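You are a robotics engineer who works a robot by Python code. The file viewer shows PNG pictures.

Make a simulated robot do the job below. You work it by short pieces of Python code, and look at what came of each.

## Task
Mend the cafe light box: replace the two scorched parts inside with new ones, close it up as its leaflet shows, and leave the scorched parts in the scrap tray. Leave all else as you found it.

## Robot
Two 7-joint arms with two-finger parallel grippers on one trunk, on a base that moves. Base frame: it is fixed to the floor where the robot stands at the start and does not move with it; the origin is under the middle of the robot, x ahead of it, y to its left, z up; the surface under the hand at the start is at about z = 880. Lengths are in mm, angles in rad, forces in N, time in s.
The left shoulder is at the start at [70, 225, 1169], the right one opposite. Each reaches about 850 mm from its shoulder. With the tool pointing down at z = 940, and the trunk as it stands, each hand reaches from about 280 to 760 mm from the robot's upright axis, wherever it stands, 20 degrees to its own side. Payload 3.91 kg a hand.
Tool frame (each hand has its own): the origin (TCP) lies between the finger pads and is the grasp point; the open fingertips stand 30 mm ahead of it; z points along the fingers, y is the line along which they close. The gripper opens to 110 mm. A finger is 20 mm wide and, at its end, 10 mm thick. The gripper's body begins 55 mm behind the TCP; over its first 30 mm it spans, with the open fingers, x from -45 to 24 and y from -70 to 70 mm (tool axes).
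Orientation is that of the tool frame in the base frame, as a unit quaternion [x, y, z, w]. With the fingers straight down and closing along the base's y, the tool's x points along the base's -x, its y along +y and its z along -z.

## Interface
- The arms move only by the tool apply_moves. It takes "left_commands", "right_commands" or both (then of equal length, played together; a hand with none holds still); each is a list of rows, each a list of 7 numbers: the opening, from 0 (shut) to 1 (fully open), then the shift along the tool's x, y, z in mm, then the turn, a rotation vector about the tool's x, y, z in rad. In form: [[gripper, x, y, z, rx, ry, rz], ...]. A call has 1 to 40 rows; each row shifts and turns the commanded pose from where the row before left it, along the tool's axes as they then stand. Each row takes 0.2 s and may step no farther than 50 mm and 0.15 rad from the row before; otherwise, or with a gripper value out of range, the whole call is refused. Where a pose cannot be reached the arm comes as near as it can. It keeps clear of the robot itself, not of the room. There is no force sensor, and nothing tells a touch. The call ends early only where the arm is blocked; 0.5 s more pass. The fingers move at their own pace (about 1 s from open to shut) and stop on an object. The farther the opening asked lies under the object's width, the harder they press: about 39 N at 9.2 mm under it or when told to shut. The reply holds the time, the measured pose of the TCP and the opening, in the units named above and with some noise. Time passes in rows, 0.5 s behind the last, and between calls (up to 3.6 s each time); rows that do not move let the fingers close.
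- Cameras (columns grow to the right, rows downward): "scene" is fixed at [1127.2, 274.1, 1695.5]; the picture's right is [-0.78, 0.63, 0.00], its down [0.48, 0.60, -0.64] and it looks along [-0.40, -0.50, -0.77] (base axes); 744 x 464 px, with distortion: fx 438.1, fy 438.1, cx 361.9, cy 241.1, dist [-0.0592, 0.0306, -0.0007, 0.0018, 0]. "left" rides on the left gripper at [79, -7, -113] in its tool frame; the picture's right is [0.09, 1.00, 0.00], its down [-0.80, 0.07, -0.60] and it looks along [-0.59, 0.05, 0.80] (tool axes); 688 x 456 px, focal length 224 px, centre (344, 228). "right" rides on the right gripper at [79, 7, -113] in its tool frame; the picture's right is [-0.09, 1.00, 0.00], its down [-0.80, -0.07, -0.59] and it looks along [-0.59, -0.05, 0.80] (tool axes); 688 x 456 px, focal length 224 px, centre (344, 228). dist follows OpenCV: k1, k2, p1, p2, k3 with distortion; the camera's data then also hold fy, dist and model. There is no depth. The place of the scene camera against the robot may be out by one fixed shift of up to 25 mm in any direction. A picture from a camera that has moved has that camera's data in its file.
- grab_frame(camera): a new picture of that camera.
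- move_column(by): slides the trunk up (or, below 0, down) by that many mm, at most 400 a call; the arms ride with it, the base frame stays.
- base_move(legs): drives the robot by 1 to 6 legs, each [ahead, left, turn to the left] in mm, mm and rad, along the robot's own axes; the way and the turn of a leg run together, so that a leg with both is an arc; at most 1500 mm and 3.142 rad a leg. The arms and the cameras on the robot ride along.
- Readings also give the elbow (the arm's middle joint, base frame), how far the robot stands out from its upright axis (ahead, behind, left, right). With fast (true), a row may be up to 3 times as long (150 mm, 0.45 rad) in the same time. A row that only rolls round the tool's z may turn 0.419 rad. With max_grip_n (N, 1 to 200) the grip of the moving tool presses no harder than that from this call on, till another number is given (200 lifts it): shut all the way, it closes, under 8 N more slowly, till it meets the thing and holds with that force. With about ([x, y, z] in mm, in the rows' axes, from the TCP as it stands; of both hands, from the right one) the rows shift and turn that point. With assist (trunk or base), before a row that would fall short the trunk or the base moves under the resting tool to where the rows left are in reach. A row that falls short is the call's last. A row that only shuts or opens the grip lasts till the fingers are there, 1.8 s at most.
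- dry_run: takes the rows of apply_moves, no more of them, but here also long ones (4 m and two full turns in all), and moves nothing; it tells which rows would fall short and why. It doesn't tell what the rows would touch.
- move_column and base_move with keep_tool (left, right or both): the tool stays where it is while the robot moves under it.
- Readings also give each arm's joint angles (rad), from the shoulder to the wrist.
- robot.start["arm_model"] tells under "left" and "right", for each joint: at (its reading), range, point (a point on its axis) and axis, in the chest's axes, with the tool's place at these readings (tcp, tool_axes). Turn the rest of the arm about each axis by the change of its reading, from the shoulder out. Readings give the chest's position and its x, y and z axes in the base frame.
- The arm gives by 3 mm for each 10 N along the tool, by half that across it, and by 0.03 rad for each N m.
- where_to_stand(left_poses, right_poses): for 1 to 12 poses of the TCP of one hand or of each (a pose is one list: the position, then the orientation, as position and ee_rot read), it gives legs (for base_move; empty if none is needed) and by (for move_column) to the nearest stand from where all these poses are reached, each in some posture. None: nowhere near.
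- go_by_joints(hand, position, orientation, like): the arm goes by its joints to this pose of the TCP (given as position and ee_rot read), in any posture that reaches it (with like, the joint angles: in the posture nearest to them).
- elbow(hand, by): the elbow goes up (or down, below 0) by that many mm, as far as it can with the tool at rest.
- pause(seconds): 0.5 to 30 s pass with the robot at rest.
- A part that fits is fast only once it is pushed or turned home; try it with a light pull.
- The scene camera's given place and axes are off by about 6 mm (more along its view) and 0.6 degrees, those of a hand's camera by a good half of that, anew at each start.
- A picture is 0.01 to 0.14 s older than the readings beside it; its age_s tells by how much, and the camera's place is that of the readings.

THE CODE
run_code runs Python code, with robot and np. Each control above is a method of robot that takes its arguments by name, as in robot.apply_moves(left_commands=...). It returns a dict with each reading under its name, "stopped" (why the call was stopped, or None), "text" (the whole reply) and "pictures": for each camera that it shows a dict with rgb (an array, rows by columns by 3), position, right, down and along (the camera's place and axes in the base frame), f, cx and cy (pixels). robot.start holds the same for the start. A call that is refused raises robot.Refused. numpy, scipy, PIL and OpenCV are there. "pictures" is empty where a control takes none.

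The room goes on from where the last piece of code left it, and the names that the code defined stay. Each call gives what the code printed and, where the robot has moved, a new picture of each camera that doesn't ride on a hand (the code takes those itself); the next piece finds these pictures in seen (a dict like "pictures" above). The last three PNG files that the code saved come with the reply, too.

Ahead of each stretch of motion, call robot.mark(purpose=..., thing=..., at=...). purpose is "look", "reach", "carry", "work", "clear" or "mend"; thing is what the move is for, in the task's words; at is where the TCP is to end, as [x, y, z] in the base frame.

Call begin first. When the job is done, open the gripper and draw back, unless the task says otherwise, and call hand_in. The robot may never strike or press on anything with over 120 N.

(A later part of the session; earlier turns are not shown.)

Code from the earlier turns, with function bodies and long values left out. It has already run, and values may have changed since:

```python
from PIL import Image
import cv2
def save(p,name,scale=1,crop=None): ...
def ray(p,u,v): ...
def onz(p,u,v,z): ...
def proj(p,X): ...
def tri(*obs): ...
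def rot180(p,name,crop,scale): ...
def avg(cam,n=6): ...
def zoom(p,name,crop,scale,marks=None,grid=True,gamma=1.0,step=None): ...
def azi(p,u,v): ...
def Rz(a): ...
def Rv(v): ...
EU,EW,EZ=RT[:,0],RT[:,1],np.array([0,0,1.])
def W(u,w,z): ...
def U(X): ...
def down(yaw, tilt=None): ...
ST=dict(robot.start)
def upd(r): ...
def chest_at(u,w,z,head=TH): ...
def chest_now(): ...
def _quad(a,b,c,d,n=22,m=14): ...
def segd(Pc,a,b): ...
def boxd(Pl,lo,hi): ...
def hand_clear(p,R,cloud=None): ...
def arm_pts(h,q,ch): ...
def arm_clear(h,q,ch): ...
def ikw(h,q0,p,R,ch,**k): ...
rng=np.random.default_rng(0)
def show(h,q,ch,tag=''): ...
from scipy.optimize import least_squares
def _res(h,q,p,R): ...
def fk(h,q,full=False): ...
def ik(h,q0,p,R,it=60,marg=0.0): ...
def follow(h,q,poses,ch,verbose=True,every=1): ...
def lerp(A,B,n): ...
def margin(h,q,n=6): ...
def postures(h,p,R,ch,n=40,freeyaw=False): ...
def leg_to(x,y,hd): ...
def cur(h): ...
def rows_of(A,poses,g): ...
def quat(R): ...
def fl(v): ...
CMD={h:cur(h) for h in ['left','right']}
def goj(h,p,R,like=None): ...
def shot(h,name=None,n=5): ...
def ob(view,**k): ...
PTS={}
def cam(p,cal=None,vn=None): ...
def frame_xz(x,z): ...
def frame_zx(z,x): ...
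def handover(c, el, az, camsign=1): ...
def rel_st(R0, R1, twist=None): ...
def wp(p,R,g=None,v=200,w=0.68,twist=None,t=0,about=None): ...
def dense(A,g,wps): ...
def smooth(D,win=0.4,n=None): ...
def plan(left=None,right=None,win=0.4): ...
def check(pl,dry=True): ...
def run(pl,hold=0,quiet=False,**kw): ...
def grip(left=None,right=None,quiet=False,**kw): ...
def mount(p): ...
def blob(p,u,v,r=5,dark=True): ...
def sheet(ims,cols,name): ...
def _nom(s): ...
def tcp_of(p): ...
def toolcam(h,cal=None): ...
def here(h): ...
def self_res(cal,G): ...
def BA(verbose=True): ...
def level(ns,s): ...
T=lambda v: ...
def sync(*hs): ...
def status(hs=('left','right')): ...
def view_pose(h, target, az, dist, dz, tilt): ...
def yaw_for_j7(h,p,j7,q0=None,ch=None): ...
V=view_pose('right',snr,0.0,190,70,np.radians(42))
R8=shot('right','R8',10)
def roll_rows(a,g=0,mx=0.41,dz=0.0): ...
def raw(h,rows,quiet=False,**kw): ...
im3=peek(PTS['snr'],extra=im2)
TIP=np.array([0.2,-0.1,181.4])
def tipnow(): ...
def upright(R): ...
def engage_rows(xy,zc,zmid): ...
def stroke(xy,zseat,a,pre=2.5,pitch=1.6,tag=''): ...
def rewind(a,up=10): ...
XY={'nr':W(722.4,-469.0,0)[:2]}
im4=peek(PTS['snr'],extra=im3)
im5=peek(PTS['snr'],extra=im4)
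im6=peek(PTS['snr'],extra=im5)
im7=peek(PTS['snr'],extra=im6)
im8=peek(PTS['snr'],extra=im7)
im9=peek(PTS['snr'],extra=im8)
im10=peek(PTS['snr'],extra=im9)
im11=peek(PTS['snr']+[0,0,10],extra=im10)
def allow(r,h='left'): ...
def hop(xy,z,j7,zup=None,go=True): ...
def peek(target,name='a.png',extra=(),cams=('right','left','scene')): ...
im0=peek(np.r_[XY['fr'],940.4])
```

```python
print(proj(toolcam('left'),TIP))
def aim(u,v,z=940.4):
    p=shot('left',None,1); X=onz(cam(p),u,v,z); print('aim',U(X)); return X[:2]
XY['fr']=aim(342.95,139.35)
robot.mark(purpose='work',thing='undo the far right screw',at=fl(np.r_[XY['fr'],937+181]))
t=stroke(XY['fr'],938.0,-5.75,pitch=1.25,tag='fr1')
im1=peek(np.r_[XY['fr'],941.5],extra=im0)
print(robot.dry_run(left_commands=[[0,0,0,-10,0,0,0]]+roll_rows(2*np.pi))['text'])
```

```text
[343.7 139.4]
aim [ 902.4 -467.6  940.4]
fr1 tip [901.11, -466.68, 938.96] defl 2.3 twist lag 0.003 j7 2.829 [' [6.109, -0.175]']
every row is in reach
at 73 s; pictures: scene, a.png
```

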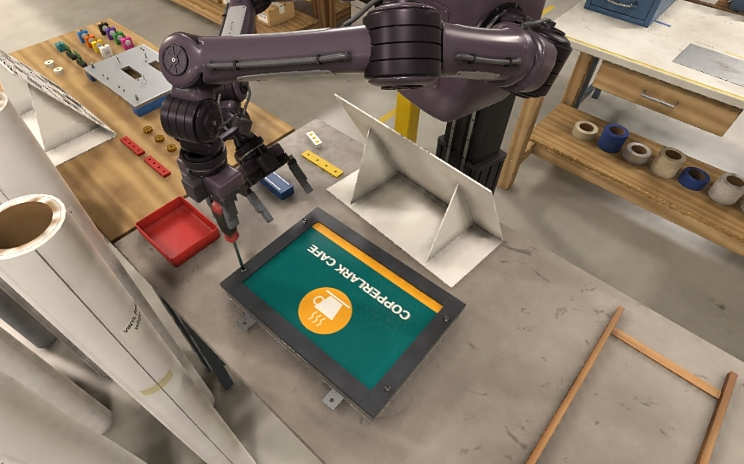

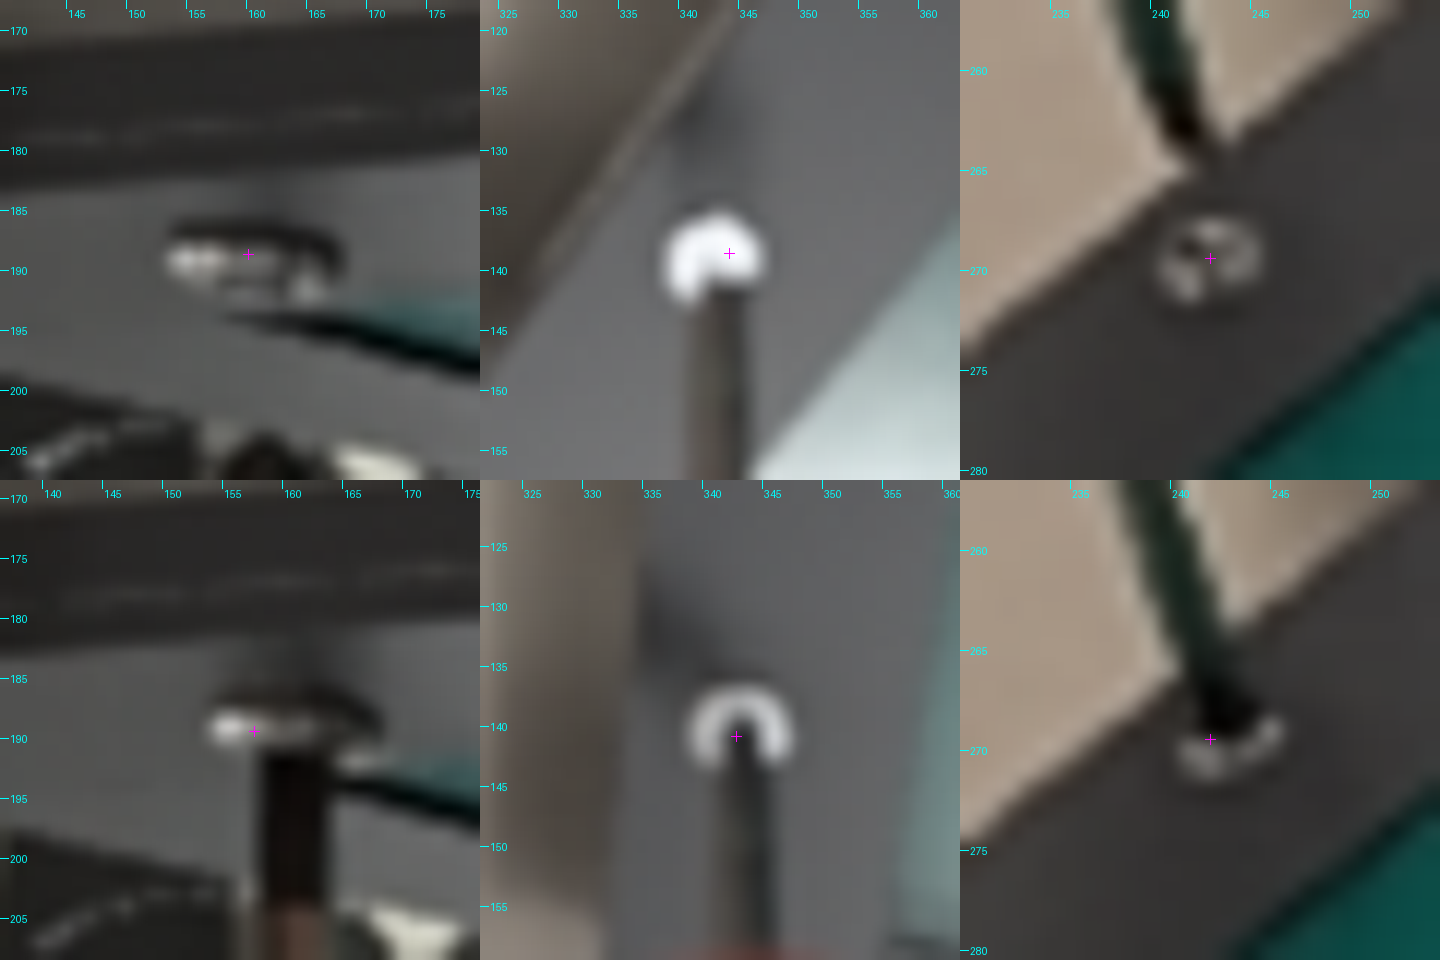

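```python
XY['fr']=W(901.0,-466.7,0)[:2]
z=938.96
for i,a in enumerate([1.5,1.5,1.5,1.0]):
    rewind(a*np.pi)
    t=stroke(XY['fr'],z,-a*np.pi,pitch=1.25 if i<3 else 0.3,tag=f'fr{i+2}')
    if np.linalg.norm(t[:2]-XY['fr'])>2 or t[2]>z+2.2: print('not seated?'); break
    z=t[2]
im2=peek(np.r_[XY['fr'],944.4],extra=im1)
```

```text
fr2 tip [901.3, -467.43, 939.84] defl 2.4 twist lag 0.008 j7 2.838 [' [6.283, -0.175]']
fr3 tip [902.2, -468.06, 940.36] defl 2.1 twist lag -0.006 j7 2.857 [' [6.283, -0.175]']
fr4 tip [900.82, -466.24, 941.23] defl 2.4 twist lag 0.002 j7 2.852 [' [6.283, -0.175]']
fr5 tip [900.65, -467.3, 942.02] defl 3.1 twist lag 0.004 j7 2.801 [' [6.109, -0.175]']
at 100 s; pictures: scene, a.png
```

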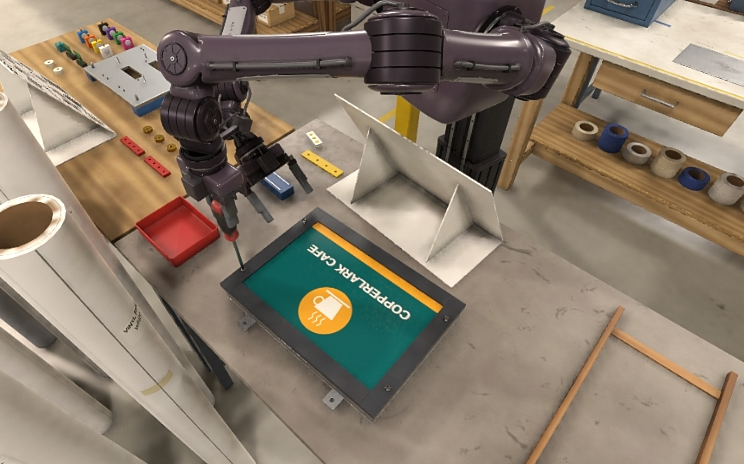

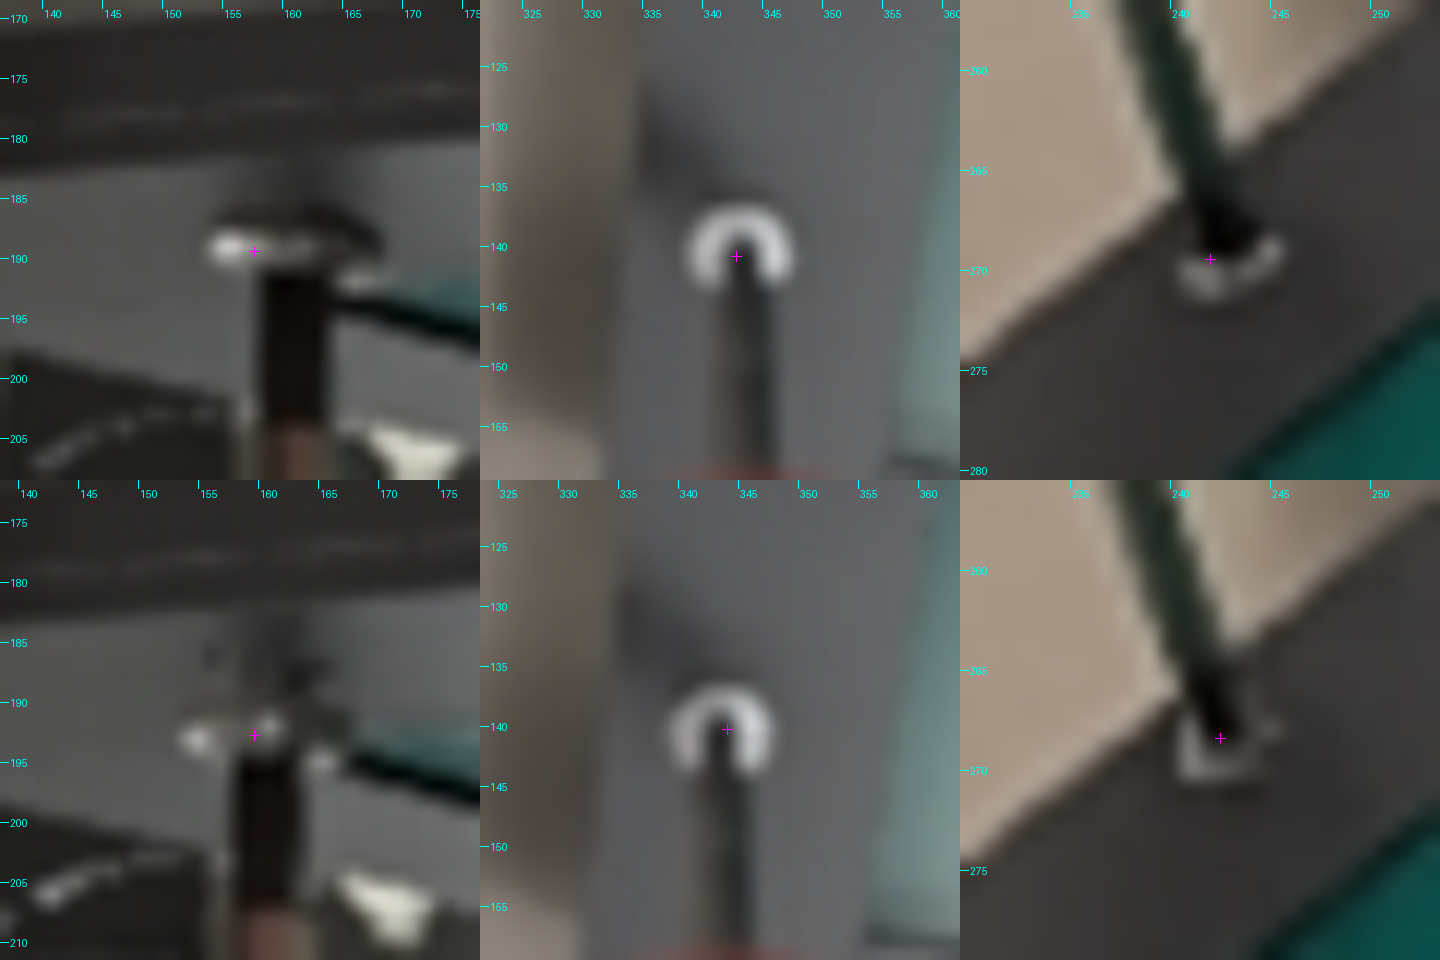

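```python
sheet([x[0] for x in (im3,im5,im7,im9,im11,im4,im6,im8,im10)],5,'a.png')
R9=shot('right','R9',16)
c=cam(R9)
def ladder(xy): return np.array([proj(c,np.r_[xy,z]) for z in (936,938,940,942,944,946)])
sheet([zoom(R9,None,(335,160,367,192),22,ladder(XY['nr']),gamma=0.6,step=5),zoom(R9,None,(144,176,176,208),22,ladder(XY['fr']),gamma=0.6,step=5),
       zoom(R8,None,(335,160,367,192),22,gamma=0.6,step=5),zoom(R8,None,(144,176,176,208),22,gamma=0.6,step=5)],2,'b.png')
```

```text
at 100 s; pictures: b.png
```

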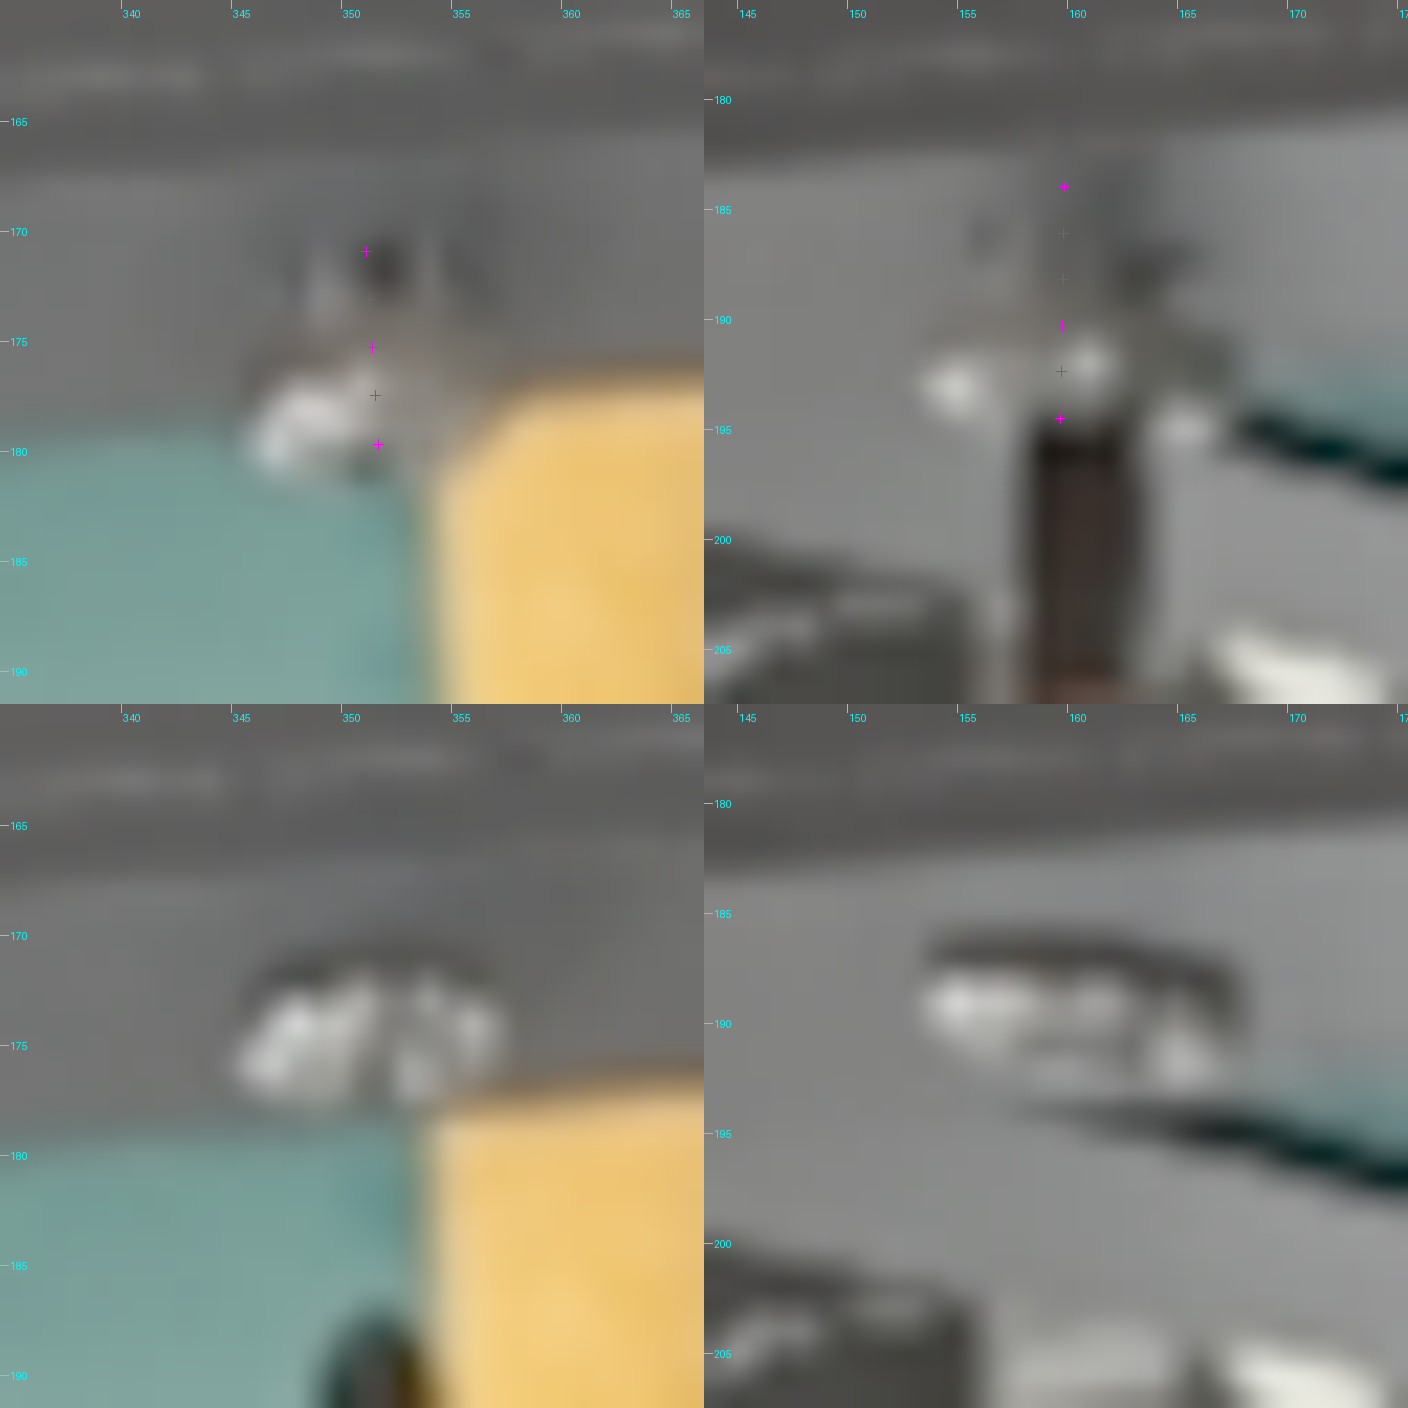

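```python
def g(im): return Image.fromarray((255*(np.asarray(im)/255.)**0.6).astype(np.uint8))
sheet([g(x[0]).crop((120,100,380,400)).resize((390,450)) for x in (im3,im5,im7,im9,im4,im6,im8,im10)],4,'c.png')
```

```text
at 100 s; pictures: c.png
```

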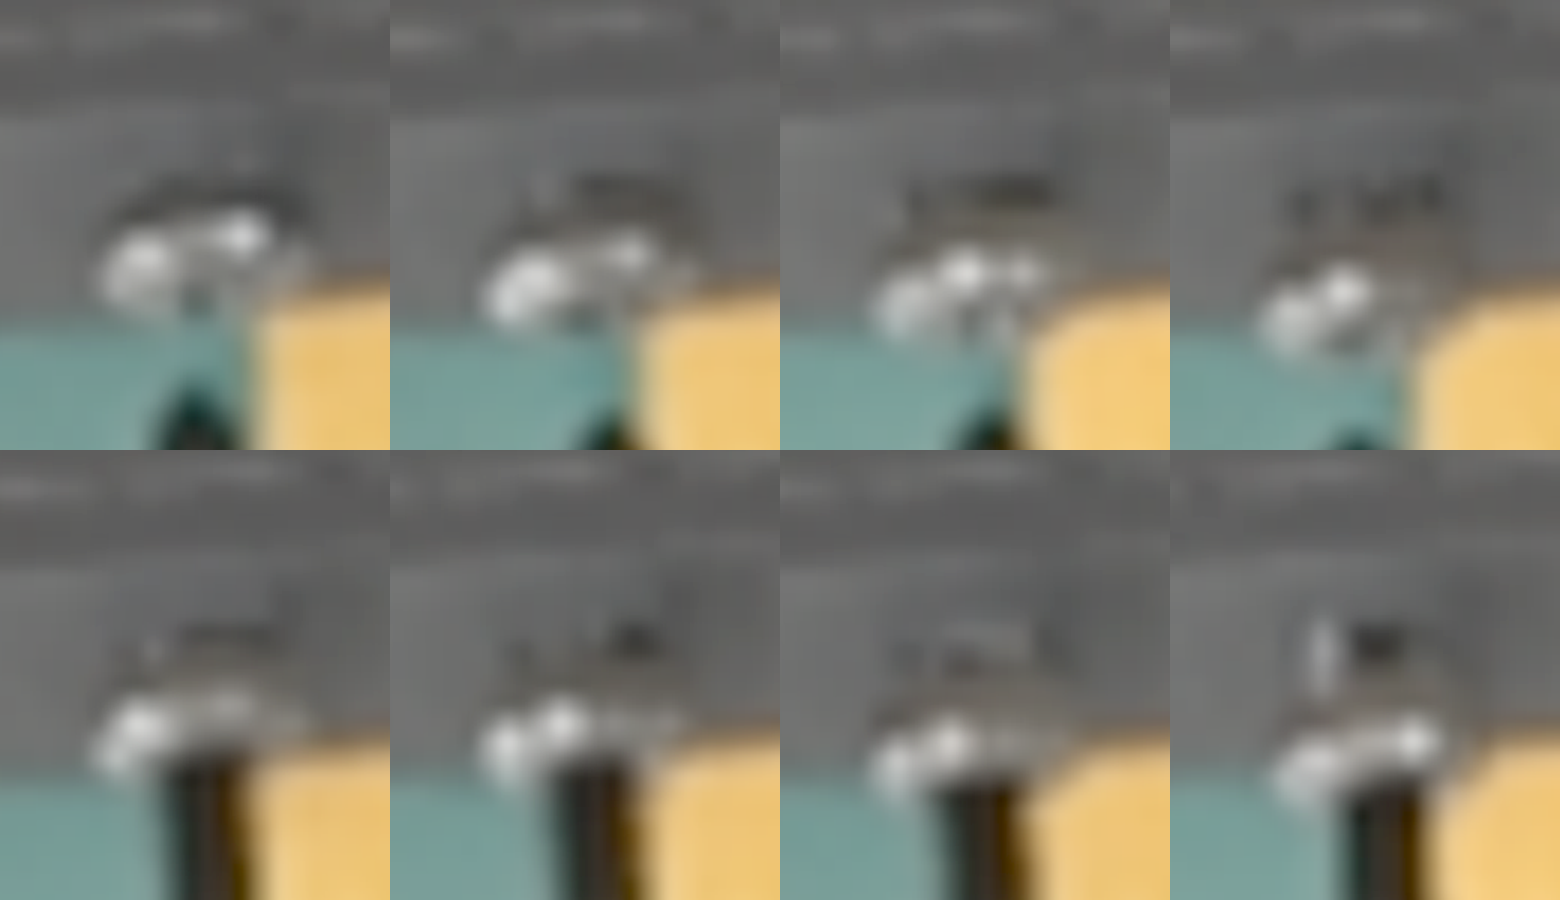

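```python
rewind(np.pi)
t=stroke(XY['fr'],941.8,-np.pi,pitch=0.3,tag='fr6')
R10=shot('right','R10',16)
sheet([zoom(p,None,(144,176,176,212),22,gamma=0.6,step=5) for p in (R9,R10)],2,'a.png')
def prof(p,u0,u1,v0,v1,ch=None): return p['rgb'][v0:v1,u0:u1].astype(float).mean((1,2))
for p in (R9,R10): print(prof(p,159,163,202,212),prof(p,146,152,178,187))
```

```text
fr6 tip [902.28, -467.22, 941.57] defl 2.1 twist lag 0.000 j7 2.812 [' [6.283, -0.175]']
[18.3 20.2 20.2 20.  18.7 31.1 56.8 65.7 65.8 66.4] [43.9 47.4 41.7 38.8 42.2 61.3 80.4 82.5 81.1]
[26.8 28.  27.8 28.8 27.3 35.4 59.9 72.8 73.9 74.2] [52.8 43.8 39.5 39.3 51.9 77.8 82.7 82.  81.7]
at 105 s; pictures: scene, a.png
```

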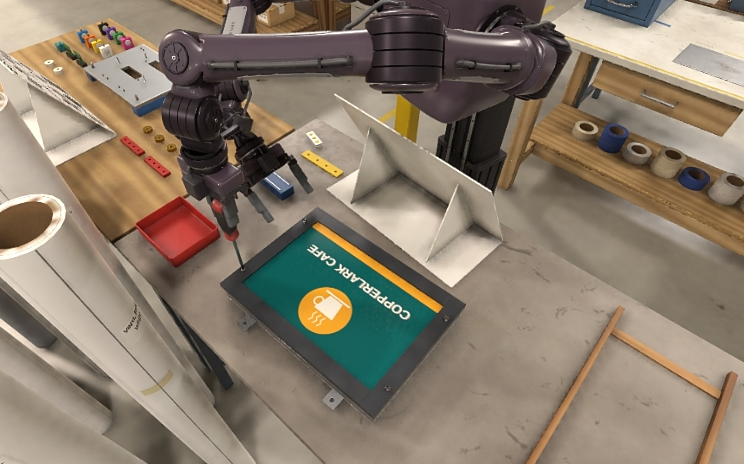

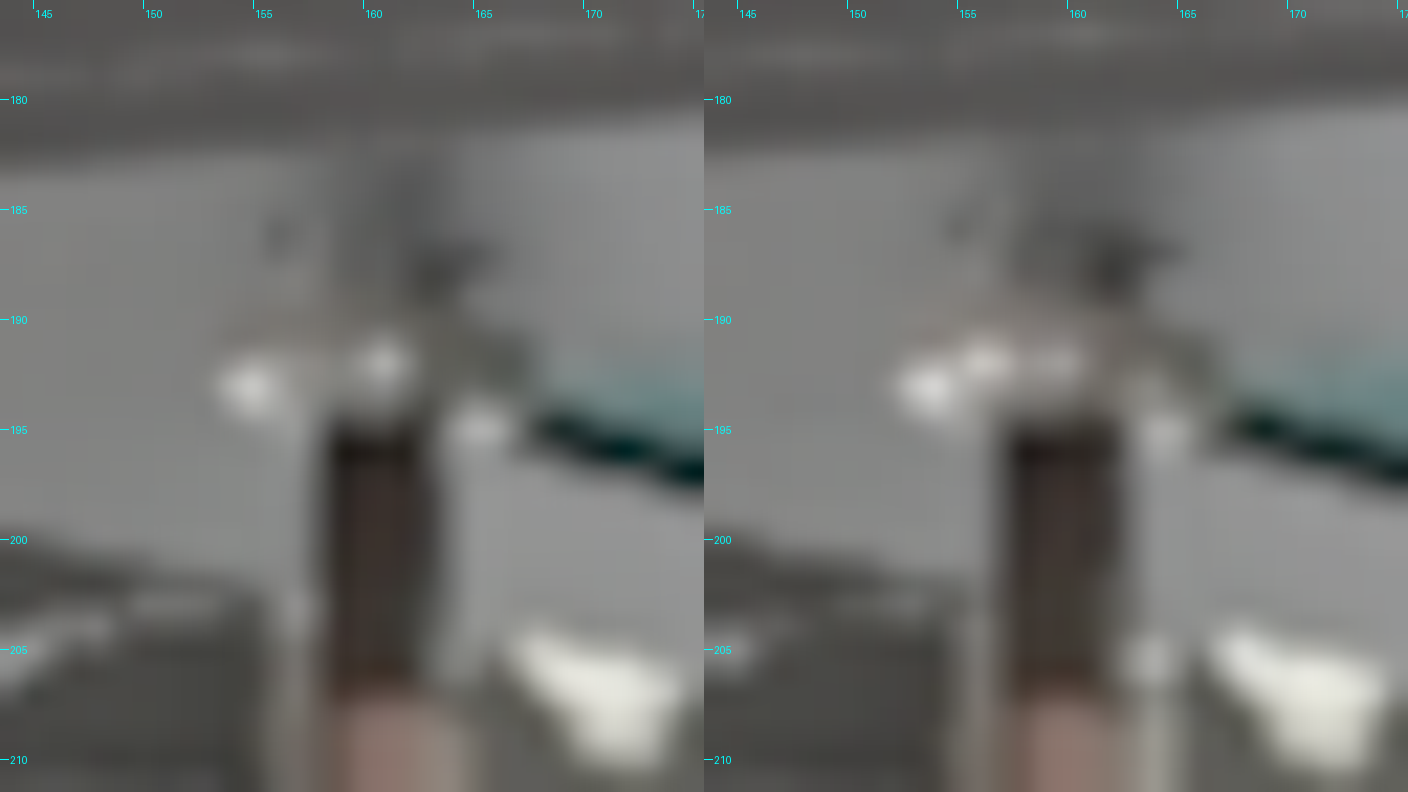

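```python
def gray(p): return p['rgb'].astype(np.float32).mean(2)
def shift(pa,pb,box):
    a=gray(pa); b=gray(pb); m=np.zeros(a.shape,np.uint8); m[box[1]:box[3],box[0]:box[2]]=255
    M=np.eye(2,3,dtype=np.float32)
    cc,M=cv2.findTransformECC(a,b,M,cv2.MOTION_TRANSLATION,(3,100,1e-6),m,1); return M[:,2].round(2).tolist(),round(cc,3)
for n,bx in dict(traybottom=(95,125,200,145),framecorner=(85,168,140,195),nrscrew=(340,160,380,185),shaft=(152,199,168,216),head=(150,189,170,198)).items():
    print(n,shift(R9,R10,bx))
print(R9['position'],R10['position'],R9['along']*1000,R10['along']*1000)
```

```text
traybottom ([-1.4700000286102295, -0.6299999952316284], 0.945)
framecorner ([-1.1299999952316284, -0.4399999976158142], 0.995)
nrscrew ([-0.49000000953674316, -0.36000001430511475], 0.983)
shaft ([-0.6899999976158142, -0.3199999928474426], 0.933)
head ([-0.9399999976158142, -0.3400000035762787], 0.944)
[ 829.3 -520.6 1008.5] [ 828.8 -520.4 1008.7] [-133.1  986.3  -97.3] [-133.1  986.3  -97.5]
at 105 s; pictures: none, as the robot has not moved
```

```python
def lean(theta,az=0.0):
    # tool leaning to the right by theta, camera on the right; az turns it about the vertical
    z=Rz(az)@(np.sin(theta)*EW-np.cos(theta)*EZ); x=Rz(az)@(-np.cos(theta)*EW-np.sin(theta)*EZ); return frame_zx(z,x)
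HEAD=np.array([5.8,0,27.0]); RS=lean(np.radians(25))
def at_head(X,R=RS): return np.array(X,float)-R@HEAD,R
def hop_wps(xy,z,j7,zup):
    p,R=CMD['left']; tgt=np.array([xy[0],xy[1],z]); Rl,tw=yaw_for_j7('left',tgt+[0,0,TIP[2]],j7); t=p+R@TIP
    return [wp(p+[0,0,zup-t[2]],R,v=50),wp(np.array([xy[0],xy[1],zup])-Rl@TIP,Rl,twist=tw,w=1.9,v=160),wp(tgt-Rl@TIP,Rl,v=40)]
sync()
pre=at_head(np.r_[XY['nr'],942+22])
pl=plan(left=hop_wps(XY['fl'],953,-2.85,962),right=[wp(*CMD['right'],t=0.8),wp(*pre,g=0.24,v=60,w=0.3)]); check(pl)
ch=chest_now()
for n in ['y4','y3','y1']:
    P_=at_head(PTS[n]+[0,0,5]); q,mc,me=follow('right',ST['right_joint angles'],lerp(pre,(P_[0]+[0,0,70],P_[1]),8)+[P_],ch,False); show('right',q,ch,f'{n} {me} {mc}')
robot.mark(purpose='reach',thing='near right screw (right hand), far left screw (screwdriver)',at=fl(pre[0]))
r=run(pl,fast=True); print(U(tipnow()),allow(r))
```

```text
left n=19 err [0. 0.] minclear [142.6 243.5]  2.43  0.98 -2.57  1.57 -1.35  0.43 -2.81 elbow [ 631.   28. 1442.] clear arm 151 hand 246
right n=19 err [0. 0.] minclear [149.1  97. ]  1.53  0.52 -1.81  1.80 -0.95  0.14  1.02 elbow [ 554. -808. 1304.] clear arm 149 hand 97
every row is in reach
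y4 [0. 0.] [26.4  0. ]  1.35  1.23 -2.07  2.32 -0.77 -0.18  0.61 elbow [ 366. -905. 1284.] clear arm 48 hand 20
y3 [0. 0.] [47.9 16.8]  1.39  1.33 -2.09  2.29 -0.80 -0.10  0.51 elbow [ 335. -909. 1294.] clear arm 80 hand 55
y1 [0. 0.] [79.3 44.5]  1.47  1.49 -2.11  2.19 -0.89  0.05  0.31 elbow [ 290. -907. 1305.] clear arm 147 hand 124
left at [ 893.3  -86.5 1130.7] off [-2.  -0.7 -3.7] rot [-4.8 -1.8  0.1] read [0.5 0.1 0.9] gap 28.8 q 2.45 0.98 -2.58 1.59 -1.33 0.43 -2.79 clear [151. 245.]
right at [ 723.8 -474.9  990.5] off [ 1.4  0.3 -0.4] rot [6.  0.6 0.3] read [ 1.9 -0.2 -0.8] gap 26.1 q 1.53 0.53 -1.81 1.79 -0.95 0.15 1.00 clear [151. 102.]
[893.7 -87.6 949.3] [0.175, -5.76]
at 110 s; pictures: scene
```

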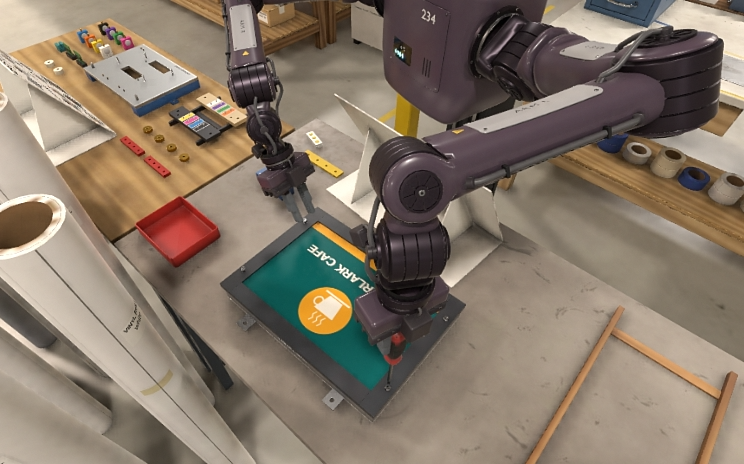

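```python
status()
R11=shot('right','R11',8); L11=shot('left','L11',8)
a=zoom(R11,None,(300,140,390,230),8,[proj(cam(R11),np.r_[XY['nr'],z]) for z in (936.5,943)]+[proj(toolcam('right'),HEAD)])
m=proj(cam(L11),np.r_[XY['fl'],940.4]); b=zoom(L11,None,(325,120,361,156),20,[m],step=5); print(m)
sheet([a,b],2,'a.png')
```

```text
left at [ 893.3  -86.5 1130.7] off [-2.  -0.7 -3.7] rot [-4.8 -1.8  0.1] read [0.5 0.1 0.9] gap 28.8 q 2.45 0.98 -2.58 1.59 -1.33 0.43 -2.79 clear [151. 245.]
right at [ 723.8 -474.9  990.5] off [ 1.4  0.3 -0.4] rot [6.  0.6 0.3] read [ 1.9 -0.2 -0.8] gap 26.1 q 1.53 0.53 -1.81 1.79 -0.95 0.15 1.00 clear [151. 102.]
[342.7 139.1]
at 110 s; pictures: a.png
```

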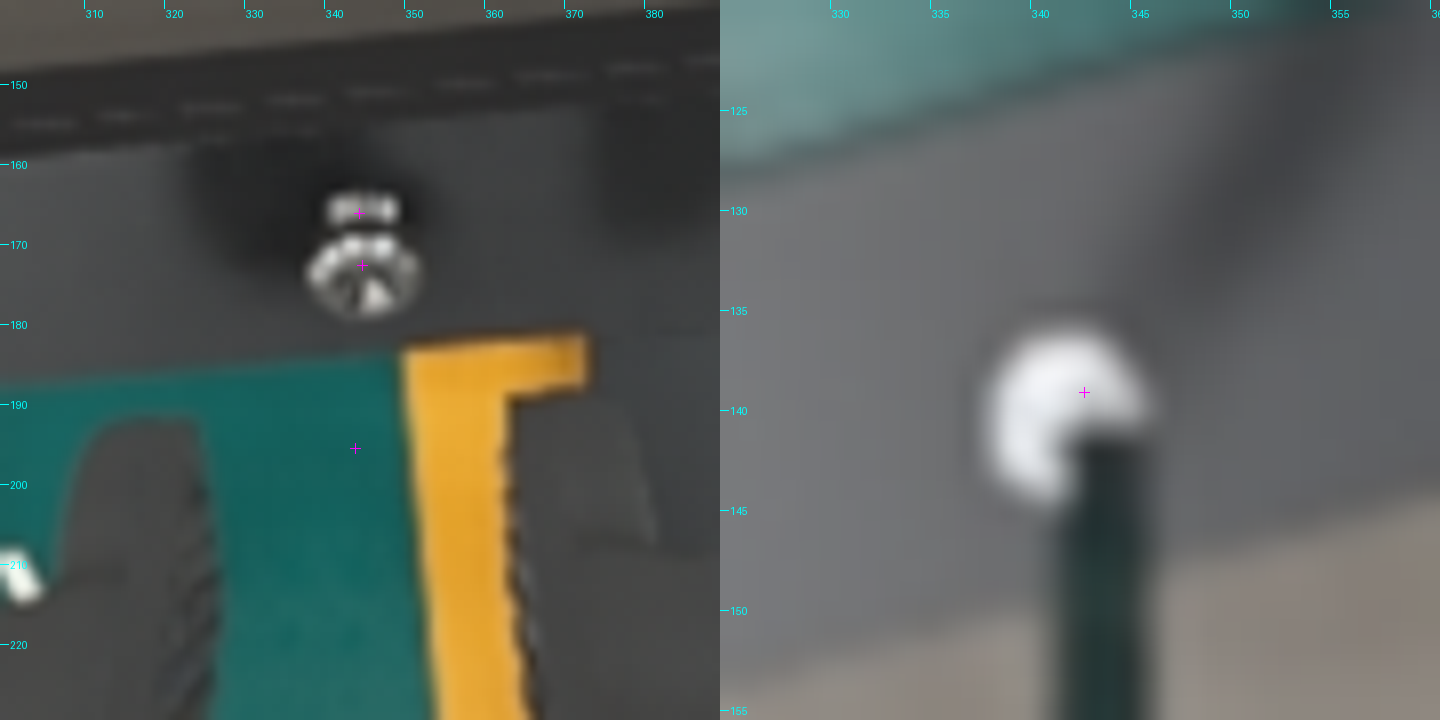

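```python
X=onz(cam(R11),345.0,173.9,943.3); print(U(X))
sync('right')
G=at_head(np.r_[(X[:2]+XY['nr'])/2,942.3])
run(plan(right=[wp(*G,v=30)]))
grip(right=0)
R12=shot('right','R12',6)
robot.mark(purpose='carry',thing='near right screw to the screw holder',at=fl(at_head(PTS['y4']+[0,0,6])[0]))
run(plan(right=[wp(CMD['right'][0]+[0,0,4],RS,v=12)]))
R13=shot('right','R13',6)
sheet([zoom(p,None,(305,150,385,230),8,[proj(toolcam('right'),HEAD)]) for p in (R12,R13)],2,'a.png')
```

```text
[ 722.3 -468.   943.3]
right at [ 721.3 -475.3  970.6] off [-1.1 -0.7  1.4] rot [-2.9  3.9 -6. ] read [ 0.9 -1.5 -2.1] gap 26.1 q 1.49 0.52 -1.83 1.77 -0.93 0.12 0.98 clear [143.  92.]
right at [ 721.6 -475.2  970. ] off [-0.8 -0.5  0.8] rot [-4.5  3.7 -6.3] read [ 1.1 -0.3 -3.4] gap 9.4 q 1.49 0.52 -1.83 1.77 -0.93 0.12 0.98 clear [142.  93.]
right at [ 722.  -473.9  969.9] off [-0.4  0.7 -3.4] rot [-6.5  6.5 -4.6] read [ 0.8 -1.5 -3.3] gap 9.4 q 1.49 0.51 -1.83 1.76 -0.94 0.12 0.99 clear [143.  92.]
at 114 s; pictures: scene, a.png
```

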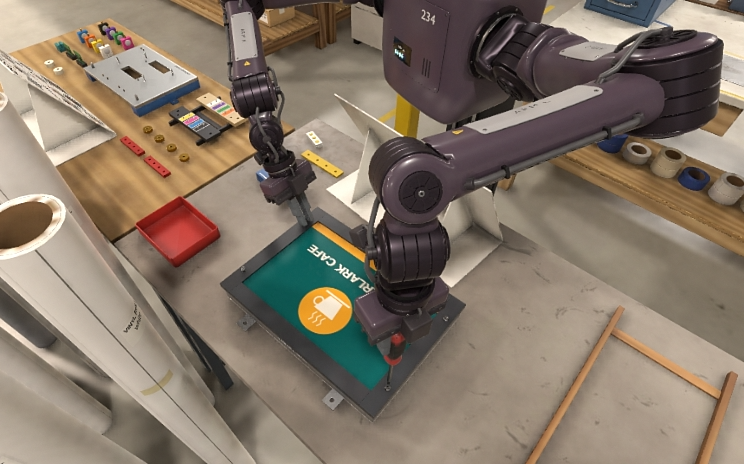

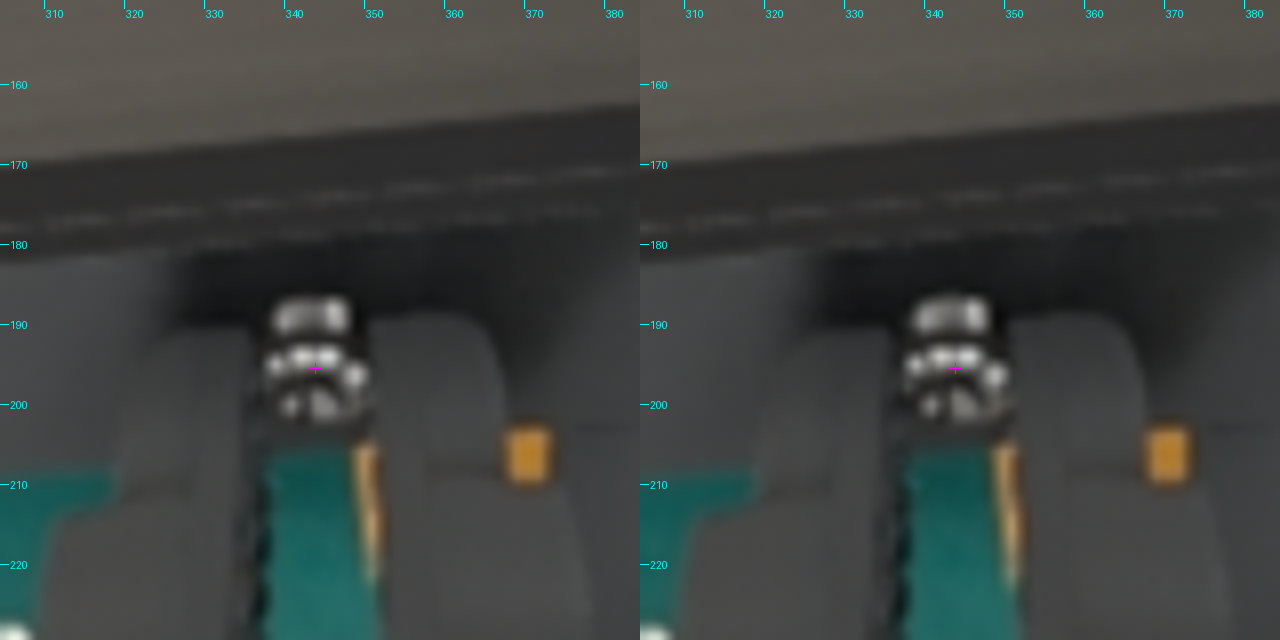

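```python
p0,R0_=CMD['right']; pa,Ra=here('right'); AX=pa+Ra@HEAD; print('head now',U(AX))
hd=p0+R0_@HEAD+[0,0,-1.2]
def turned(a): 
    R=Rz(a)@R0_; return wp(hd-R@HEAD,R,about=HEAD,w=0.6)
pl=plan(right=[turned(1.7)]); check(pl)
robot.mark(purpose='work',thing='undo the last thread of the near right screw',at=fl(hd))
pl=plan(right=[turned(0.9)]); run(pl)
p,R=here('right'); print('head',U(p+R@HEAD))
R14=shot('right','R14',6); sheet([zoom(p,None,(305,150,385,230),8,[proj(toolcam('right'),HEAD)]) for p in (R13,R14)],2,'a.png')
```

```text
head now [ 721.9 -467.9  942.9]
right n=17 err [0. 0.] minclear [143.5  90.9]  1.78 -0.20 -2.30  1.23 -1.15  0.81 -0.61 elbow [ 627. -608. 1366.] clear arm 145 hand 145
every row is in reach
right at [ 726.5 -472.5  970. ] off [-0.7 -0.2 -2. ] rot [-6.7  3.9 -3.2] read [-0.4 -0.3 -1.2] gap 9.3 q 1.67 0.17 -2.05 1.43 -1.07 0.59 0.13 clear [153. 113.]
head [ 721.6 -468.9  943.1]
at 116 s; pictures: scene, a.png
```

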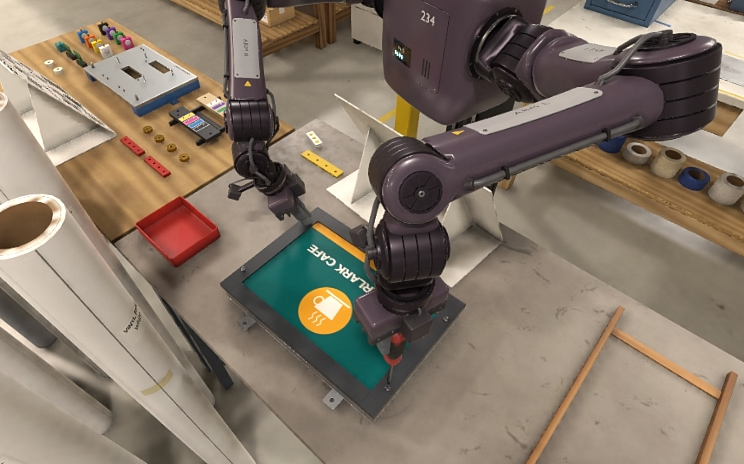

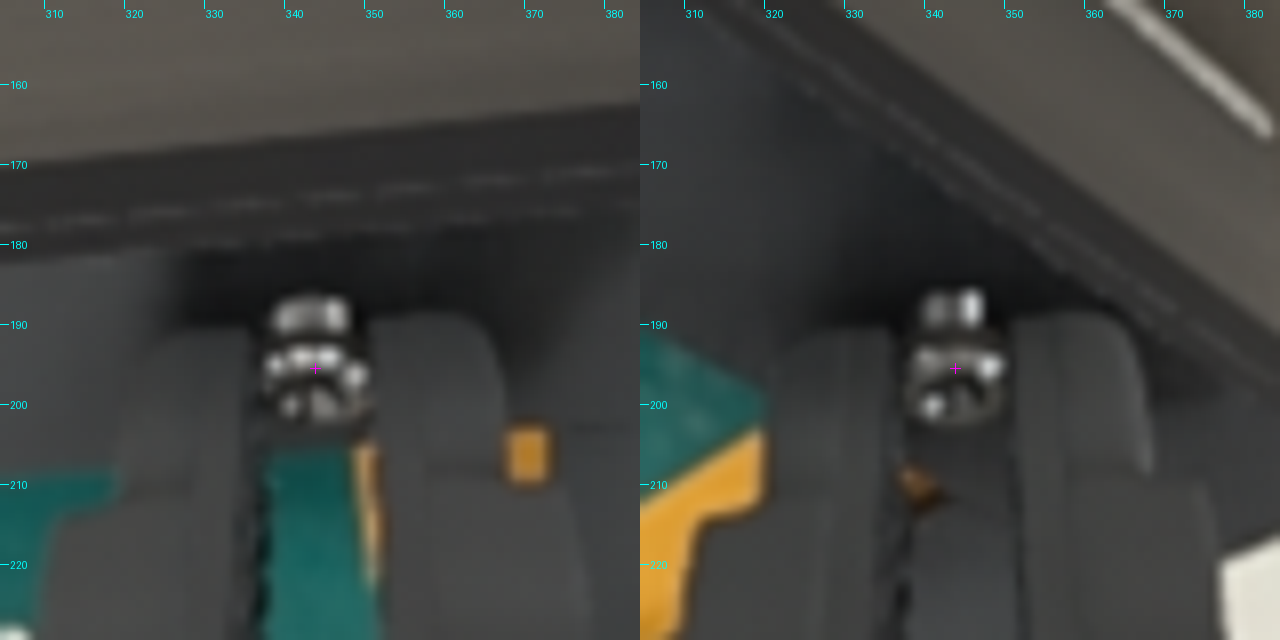

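```python
pl=plan(right=[turned(1.8)]); check(pl); run(pl)
p,R=here('right'); print('head',U(p+R@HEAD))
R15=shot('right','R15',6); sheet([zoom(p,None,(305,150,385,230),8,[proj(toolcam('right'),HEAD)]) for p in (R14,R15)],2,'a.png')
```

```text
right n=10 err [0. 0.] minclear [148.2 112.2]  1.83 -0.26 -2.36  1.25 -1.09  0.85 -0.64 elbow [ 626. -593. 1376.] clear arm 148 hand 144
every row is in reach
right at [ 726.2 -468.1  970.1] off [-2.1 -1.  -1.9] rot [-5.9  1.2  0.4] read [ 0.8 -0.  -0.5] gap 9.3 q 1.78 -0.25 -2.32 1.20 -1.18 0.81 -0.71 clear [144. 145.]
head [ 720.2 -469.7  943.2]
at 118 s; pictures: scene, a.png
```

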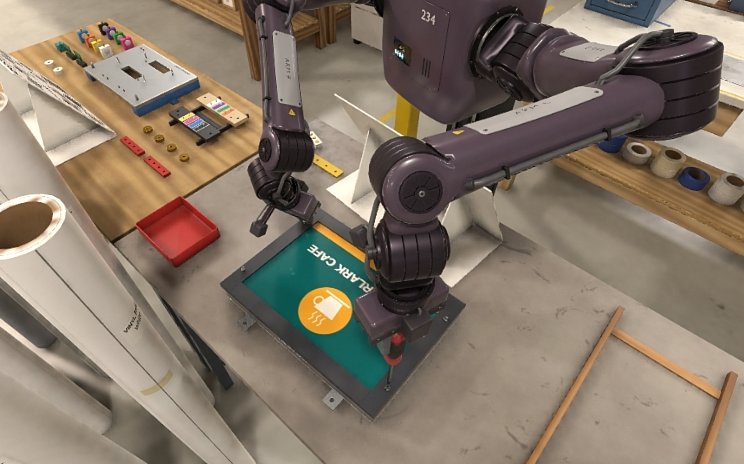

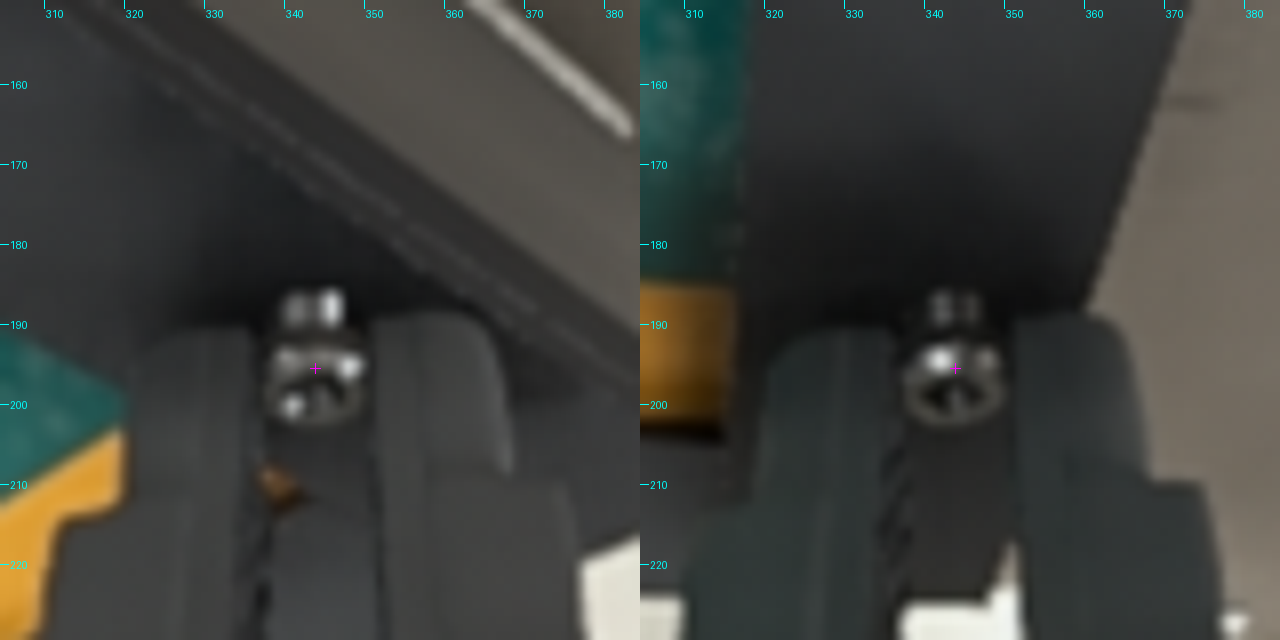

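```python
p,R=CMD['right']; hd0=p+R@HEAD+[0,0,-2]
robot.mark(purpose='clear',thing='near right screw',at=fl(V[0]))
V2=view_pose('right',np.r_[XY['nr'],940],0.0,185,70,np.radians(42))
pl=plan(right=[wp(hd0-R@HEAD,R,t=0.3),wp(hd0-R@HEAD,R,g=0.3,t=0.7),wp(hd0+[0,0,25]-R@HEAD,R,v=60),wp(*V2,g=1,v=120)]); check(pl); run(pl)
def gray(p):
    g=p['rgb'].astype(np.float32).mean(2); return cv2.GaussianBlur(g,(0,0),0.8)-cv2.GaussianBlur(g,(0,0),5)
def self_mask():
    m=np.full((456,688),255,np.uint8); m[240:]=0; m[175:,265:425]=0; m[130:,320:365]=0; return m
def relpose(A,B,z=933.):
    # pose of B's camera, given A's, from the face of the box
    cA=cam(A); m=np.zeros((456,688),np.uint8)
    grid=np.array([W(u,w,z) for u in np.arange(680,941,4) for w in np.arange(-470,-82,4)])
    ok=(grid-cA['position'])@cA['along']>50; uv=proj(cA,grid[ok]).round().astype(int)
    k=(uv[:,0]>6)&(uv[:,0]<681)&(uv[:,1]>6)&(uv[:,1]<449); m[uv[k,1],uv[k,0]]=255
    m=cv2.morphologyEx(m,cv2.MORPH_CLOSE,np.ones((9,9),np.uint8))&self_mask()
    H=np.eye(3,dtype=np.float32); cc,H=cv2.findTransformECC(gray(A),gray(B),H,cv2.MOTION_HOMOGRAPHY,(3,80,1e-6),m,1)
    vv,uu=np.nonzero(m); ii=rng.choice(len(uu),300); a=np.stack([uu[ii],vv[ii]],1).astype(float)
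    X=np.array([onz(cA,*x,z) for x in a]); b=cv2.perspectiveTransform(a[None],H.astype(float))[0]
    sc=np.array([1,1,1,1e-3,1e-3,1e-3])
    s=least_squares(lambda x:(proj(cam(A,None,x*sc),X)-b).ravel(),np.zeros(6))
    q=cam(A,np.zeros(6),s.x*sc); p,R=tcp_of(q); p0,R0=tcp_of(A)
    return (p+R@TIP)-(p0+R0@TIP),cc
L11=shot('left','L11',8); m=proj(cam(L11),np.r_[XY['fl'],940.4]); zoom(L11,'a.png',(325,120,361,156),20,[m],step=5); print(m,U(tipnow()))
```

```text
right n=23 err [0. 0.] minclear [143.6 105.8]  1.33  0.80 -1.70  1.73 -0.77  0.45  0.72 elbow [ 488. -857. 1263.] clear arm 174 hand 107
every row is in reach
right at [ 730.1 -517.3  994.7] off [ 0.7 -0.2  1.6] rot [-8.5 -0.5 -5.4] read [-0.2 -0.3 -1.2] gap 110.0 q 1.30 0.79 -1.65 1.72 -0.81 0.43 0.71 clear [174. 110.]
[342.7 138.6] [893.9 -86.8 949. ]
at 124 s; pictures: scene, a.png
```

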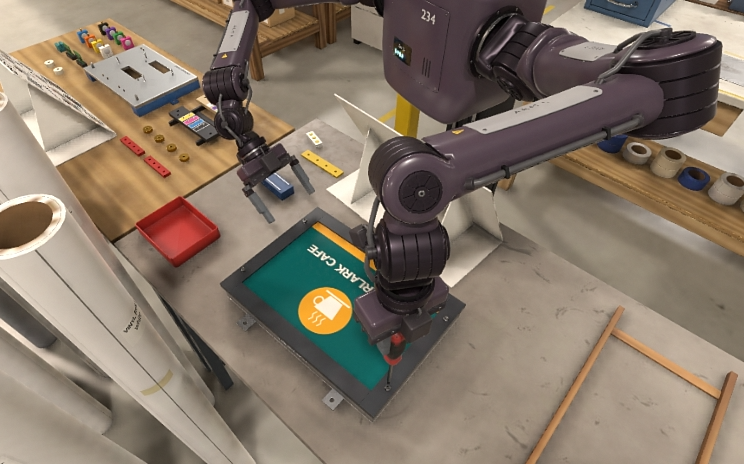

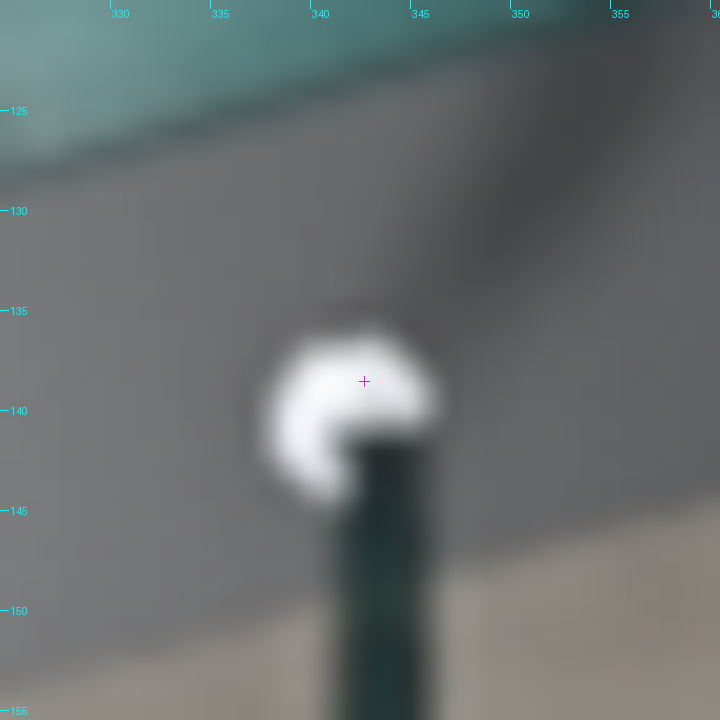

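```python
XY['fl']=aim(342.1,140.5)
robot.mark(purpose='work',thing='undo the far left screw',at=fl(np.r_[XY['fl'],937+181]))
t=stroke(XY['fl'],937.6,-5.55,pitch=1.0,tag='fl1')
F=[shot('left',None,8)]; sheet([zoom(F[0],None,(0,0,688,456),1.5,grid=False),zoom(F[0],None,(325,120,361,156),19,step=5)],2,'a.png')
```

```text
aim [896.8 -83.9 940.4]
fl1 tip [896.11, -84.34, 939.29] defl 3.3 twist lag -0.001 j7 2.686 [' [5.76, -0.175]']
at 128 s; pictures: scene
```

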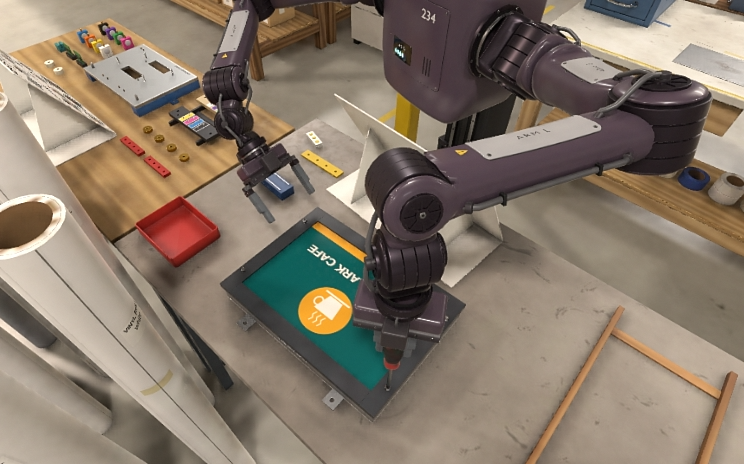

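```python
XY['fl']=W(896.2,-84.4,0)[:2]
def more(key,z,n,F,a=1.5*np.pi,pitch=1.0):
    for i in range(n):
        rewind(a); t=stroke(XY[key],z,-a,pitch=pitch,tag=f'{key}{len(F)+1}')
        F.append(shot('left',None,8)); d,cc=relpose(F[-2],F[-1]); print('   rise by pictures',U(d).round(2).tolist(),round(cc,3))
        if np.linalg.norm(t[:2]-XY[key])>2.5 or t[2]>z+2.3: print('not seated?'); break
        z=0.5*(z+0.75*pitch)+0.5*t[2]
    return z
z=more('fl',938.9,4,F)
a=zoom(F[-1],None,(0,0,688,456),1.5,grid=False); b=zoom(F[-1],None,(325,120,361,156),19,step=5); o=Image.new('RGB',(1032+684,684)); o.paste(a,(0,0)); o.paste(b,(1032,0)); o.save('a.png')
```

```text
fl2 tip [897.66, -85.0, 940.37] defl 3.2 twist lag -0.000 j7 2.686 [' [5.76, -0.175]']
   rise by pictures [-0.1, 0.03, 1.11] 0.997
fl3 tip [898.11, -84.38, 939.96] defl 1.7 twist lag 0.001 j7 2.69 [' [5.76, -0.175]']
   rise by pictures [0.18, -0.05, 0.51] 0.996
fl4 tip [896.07, -84.41, 941.94] defl 3.3 twist lag 0.009 j7 2.683 [' [5.76, -0.175]']
   rise by pictures [-0.06, 0.06, 1.18] 0.996
fl5 tip [897.06, -83.7, 942.3] defl 2.5 twist lag -0.009 j7 2.707 [' [5.76, -0.175]']
   rise by pictures [0.04, -0.05, 0.54] 0.993
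at 156 s; pictures: scene, a.png
```

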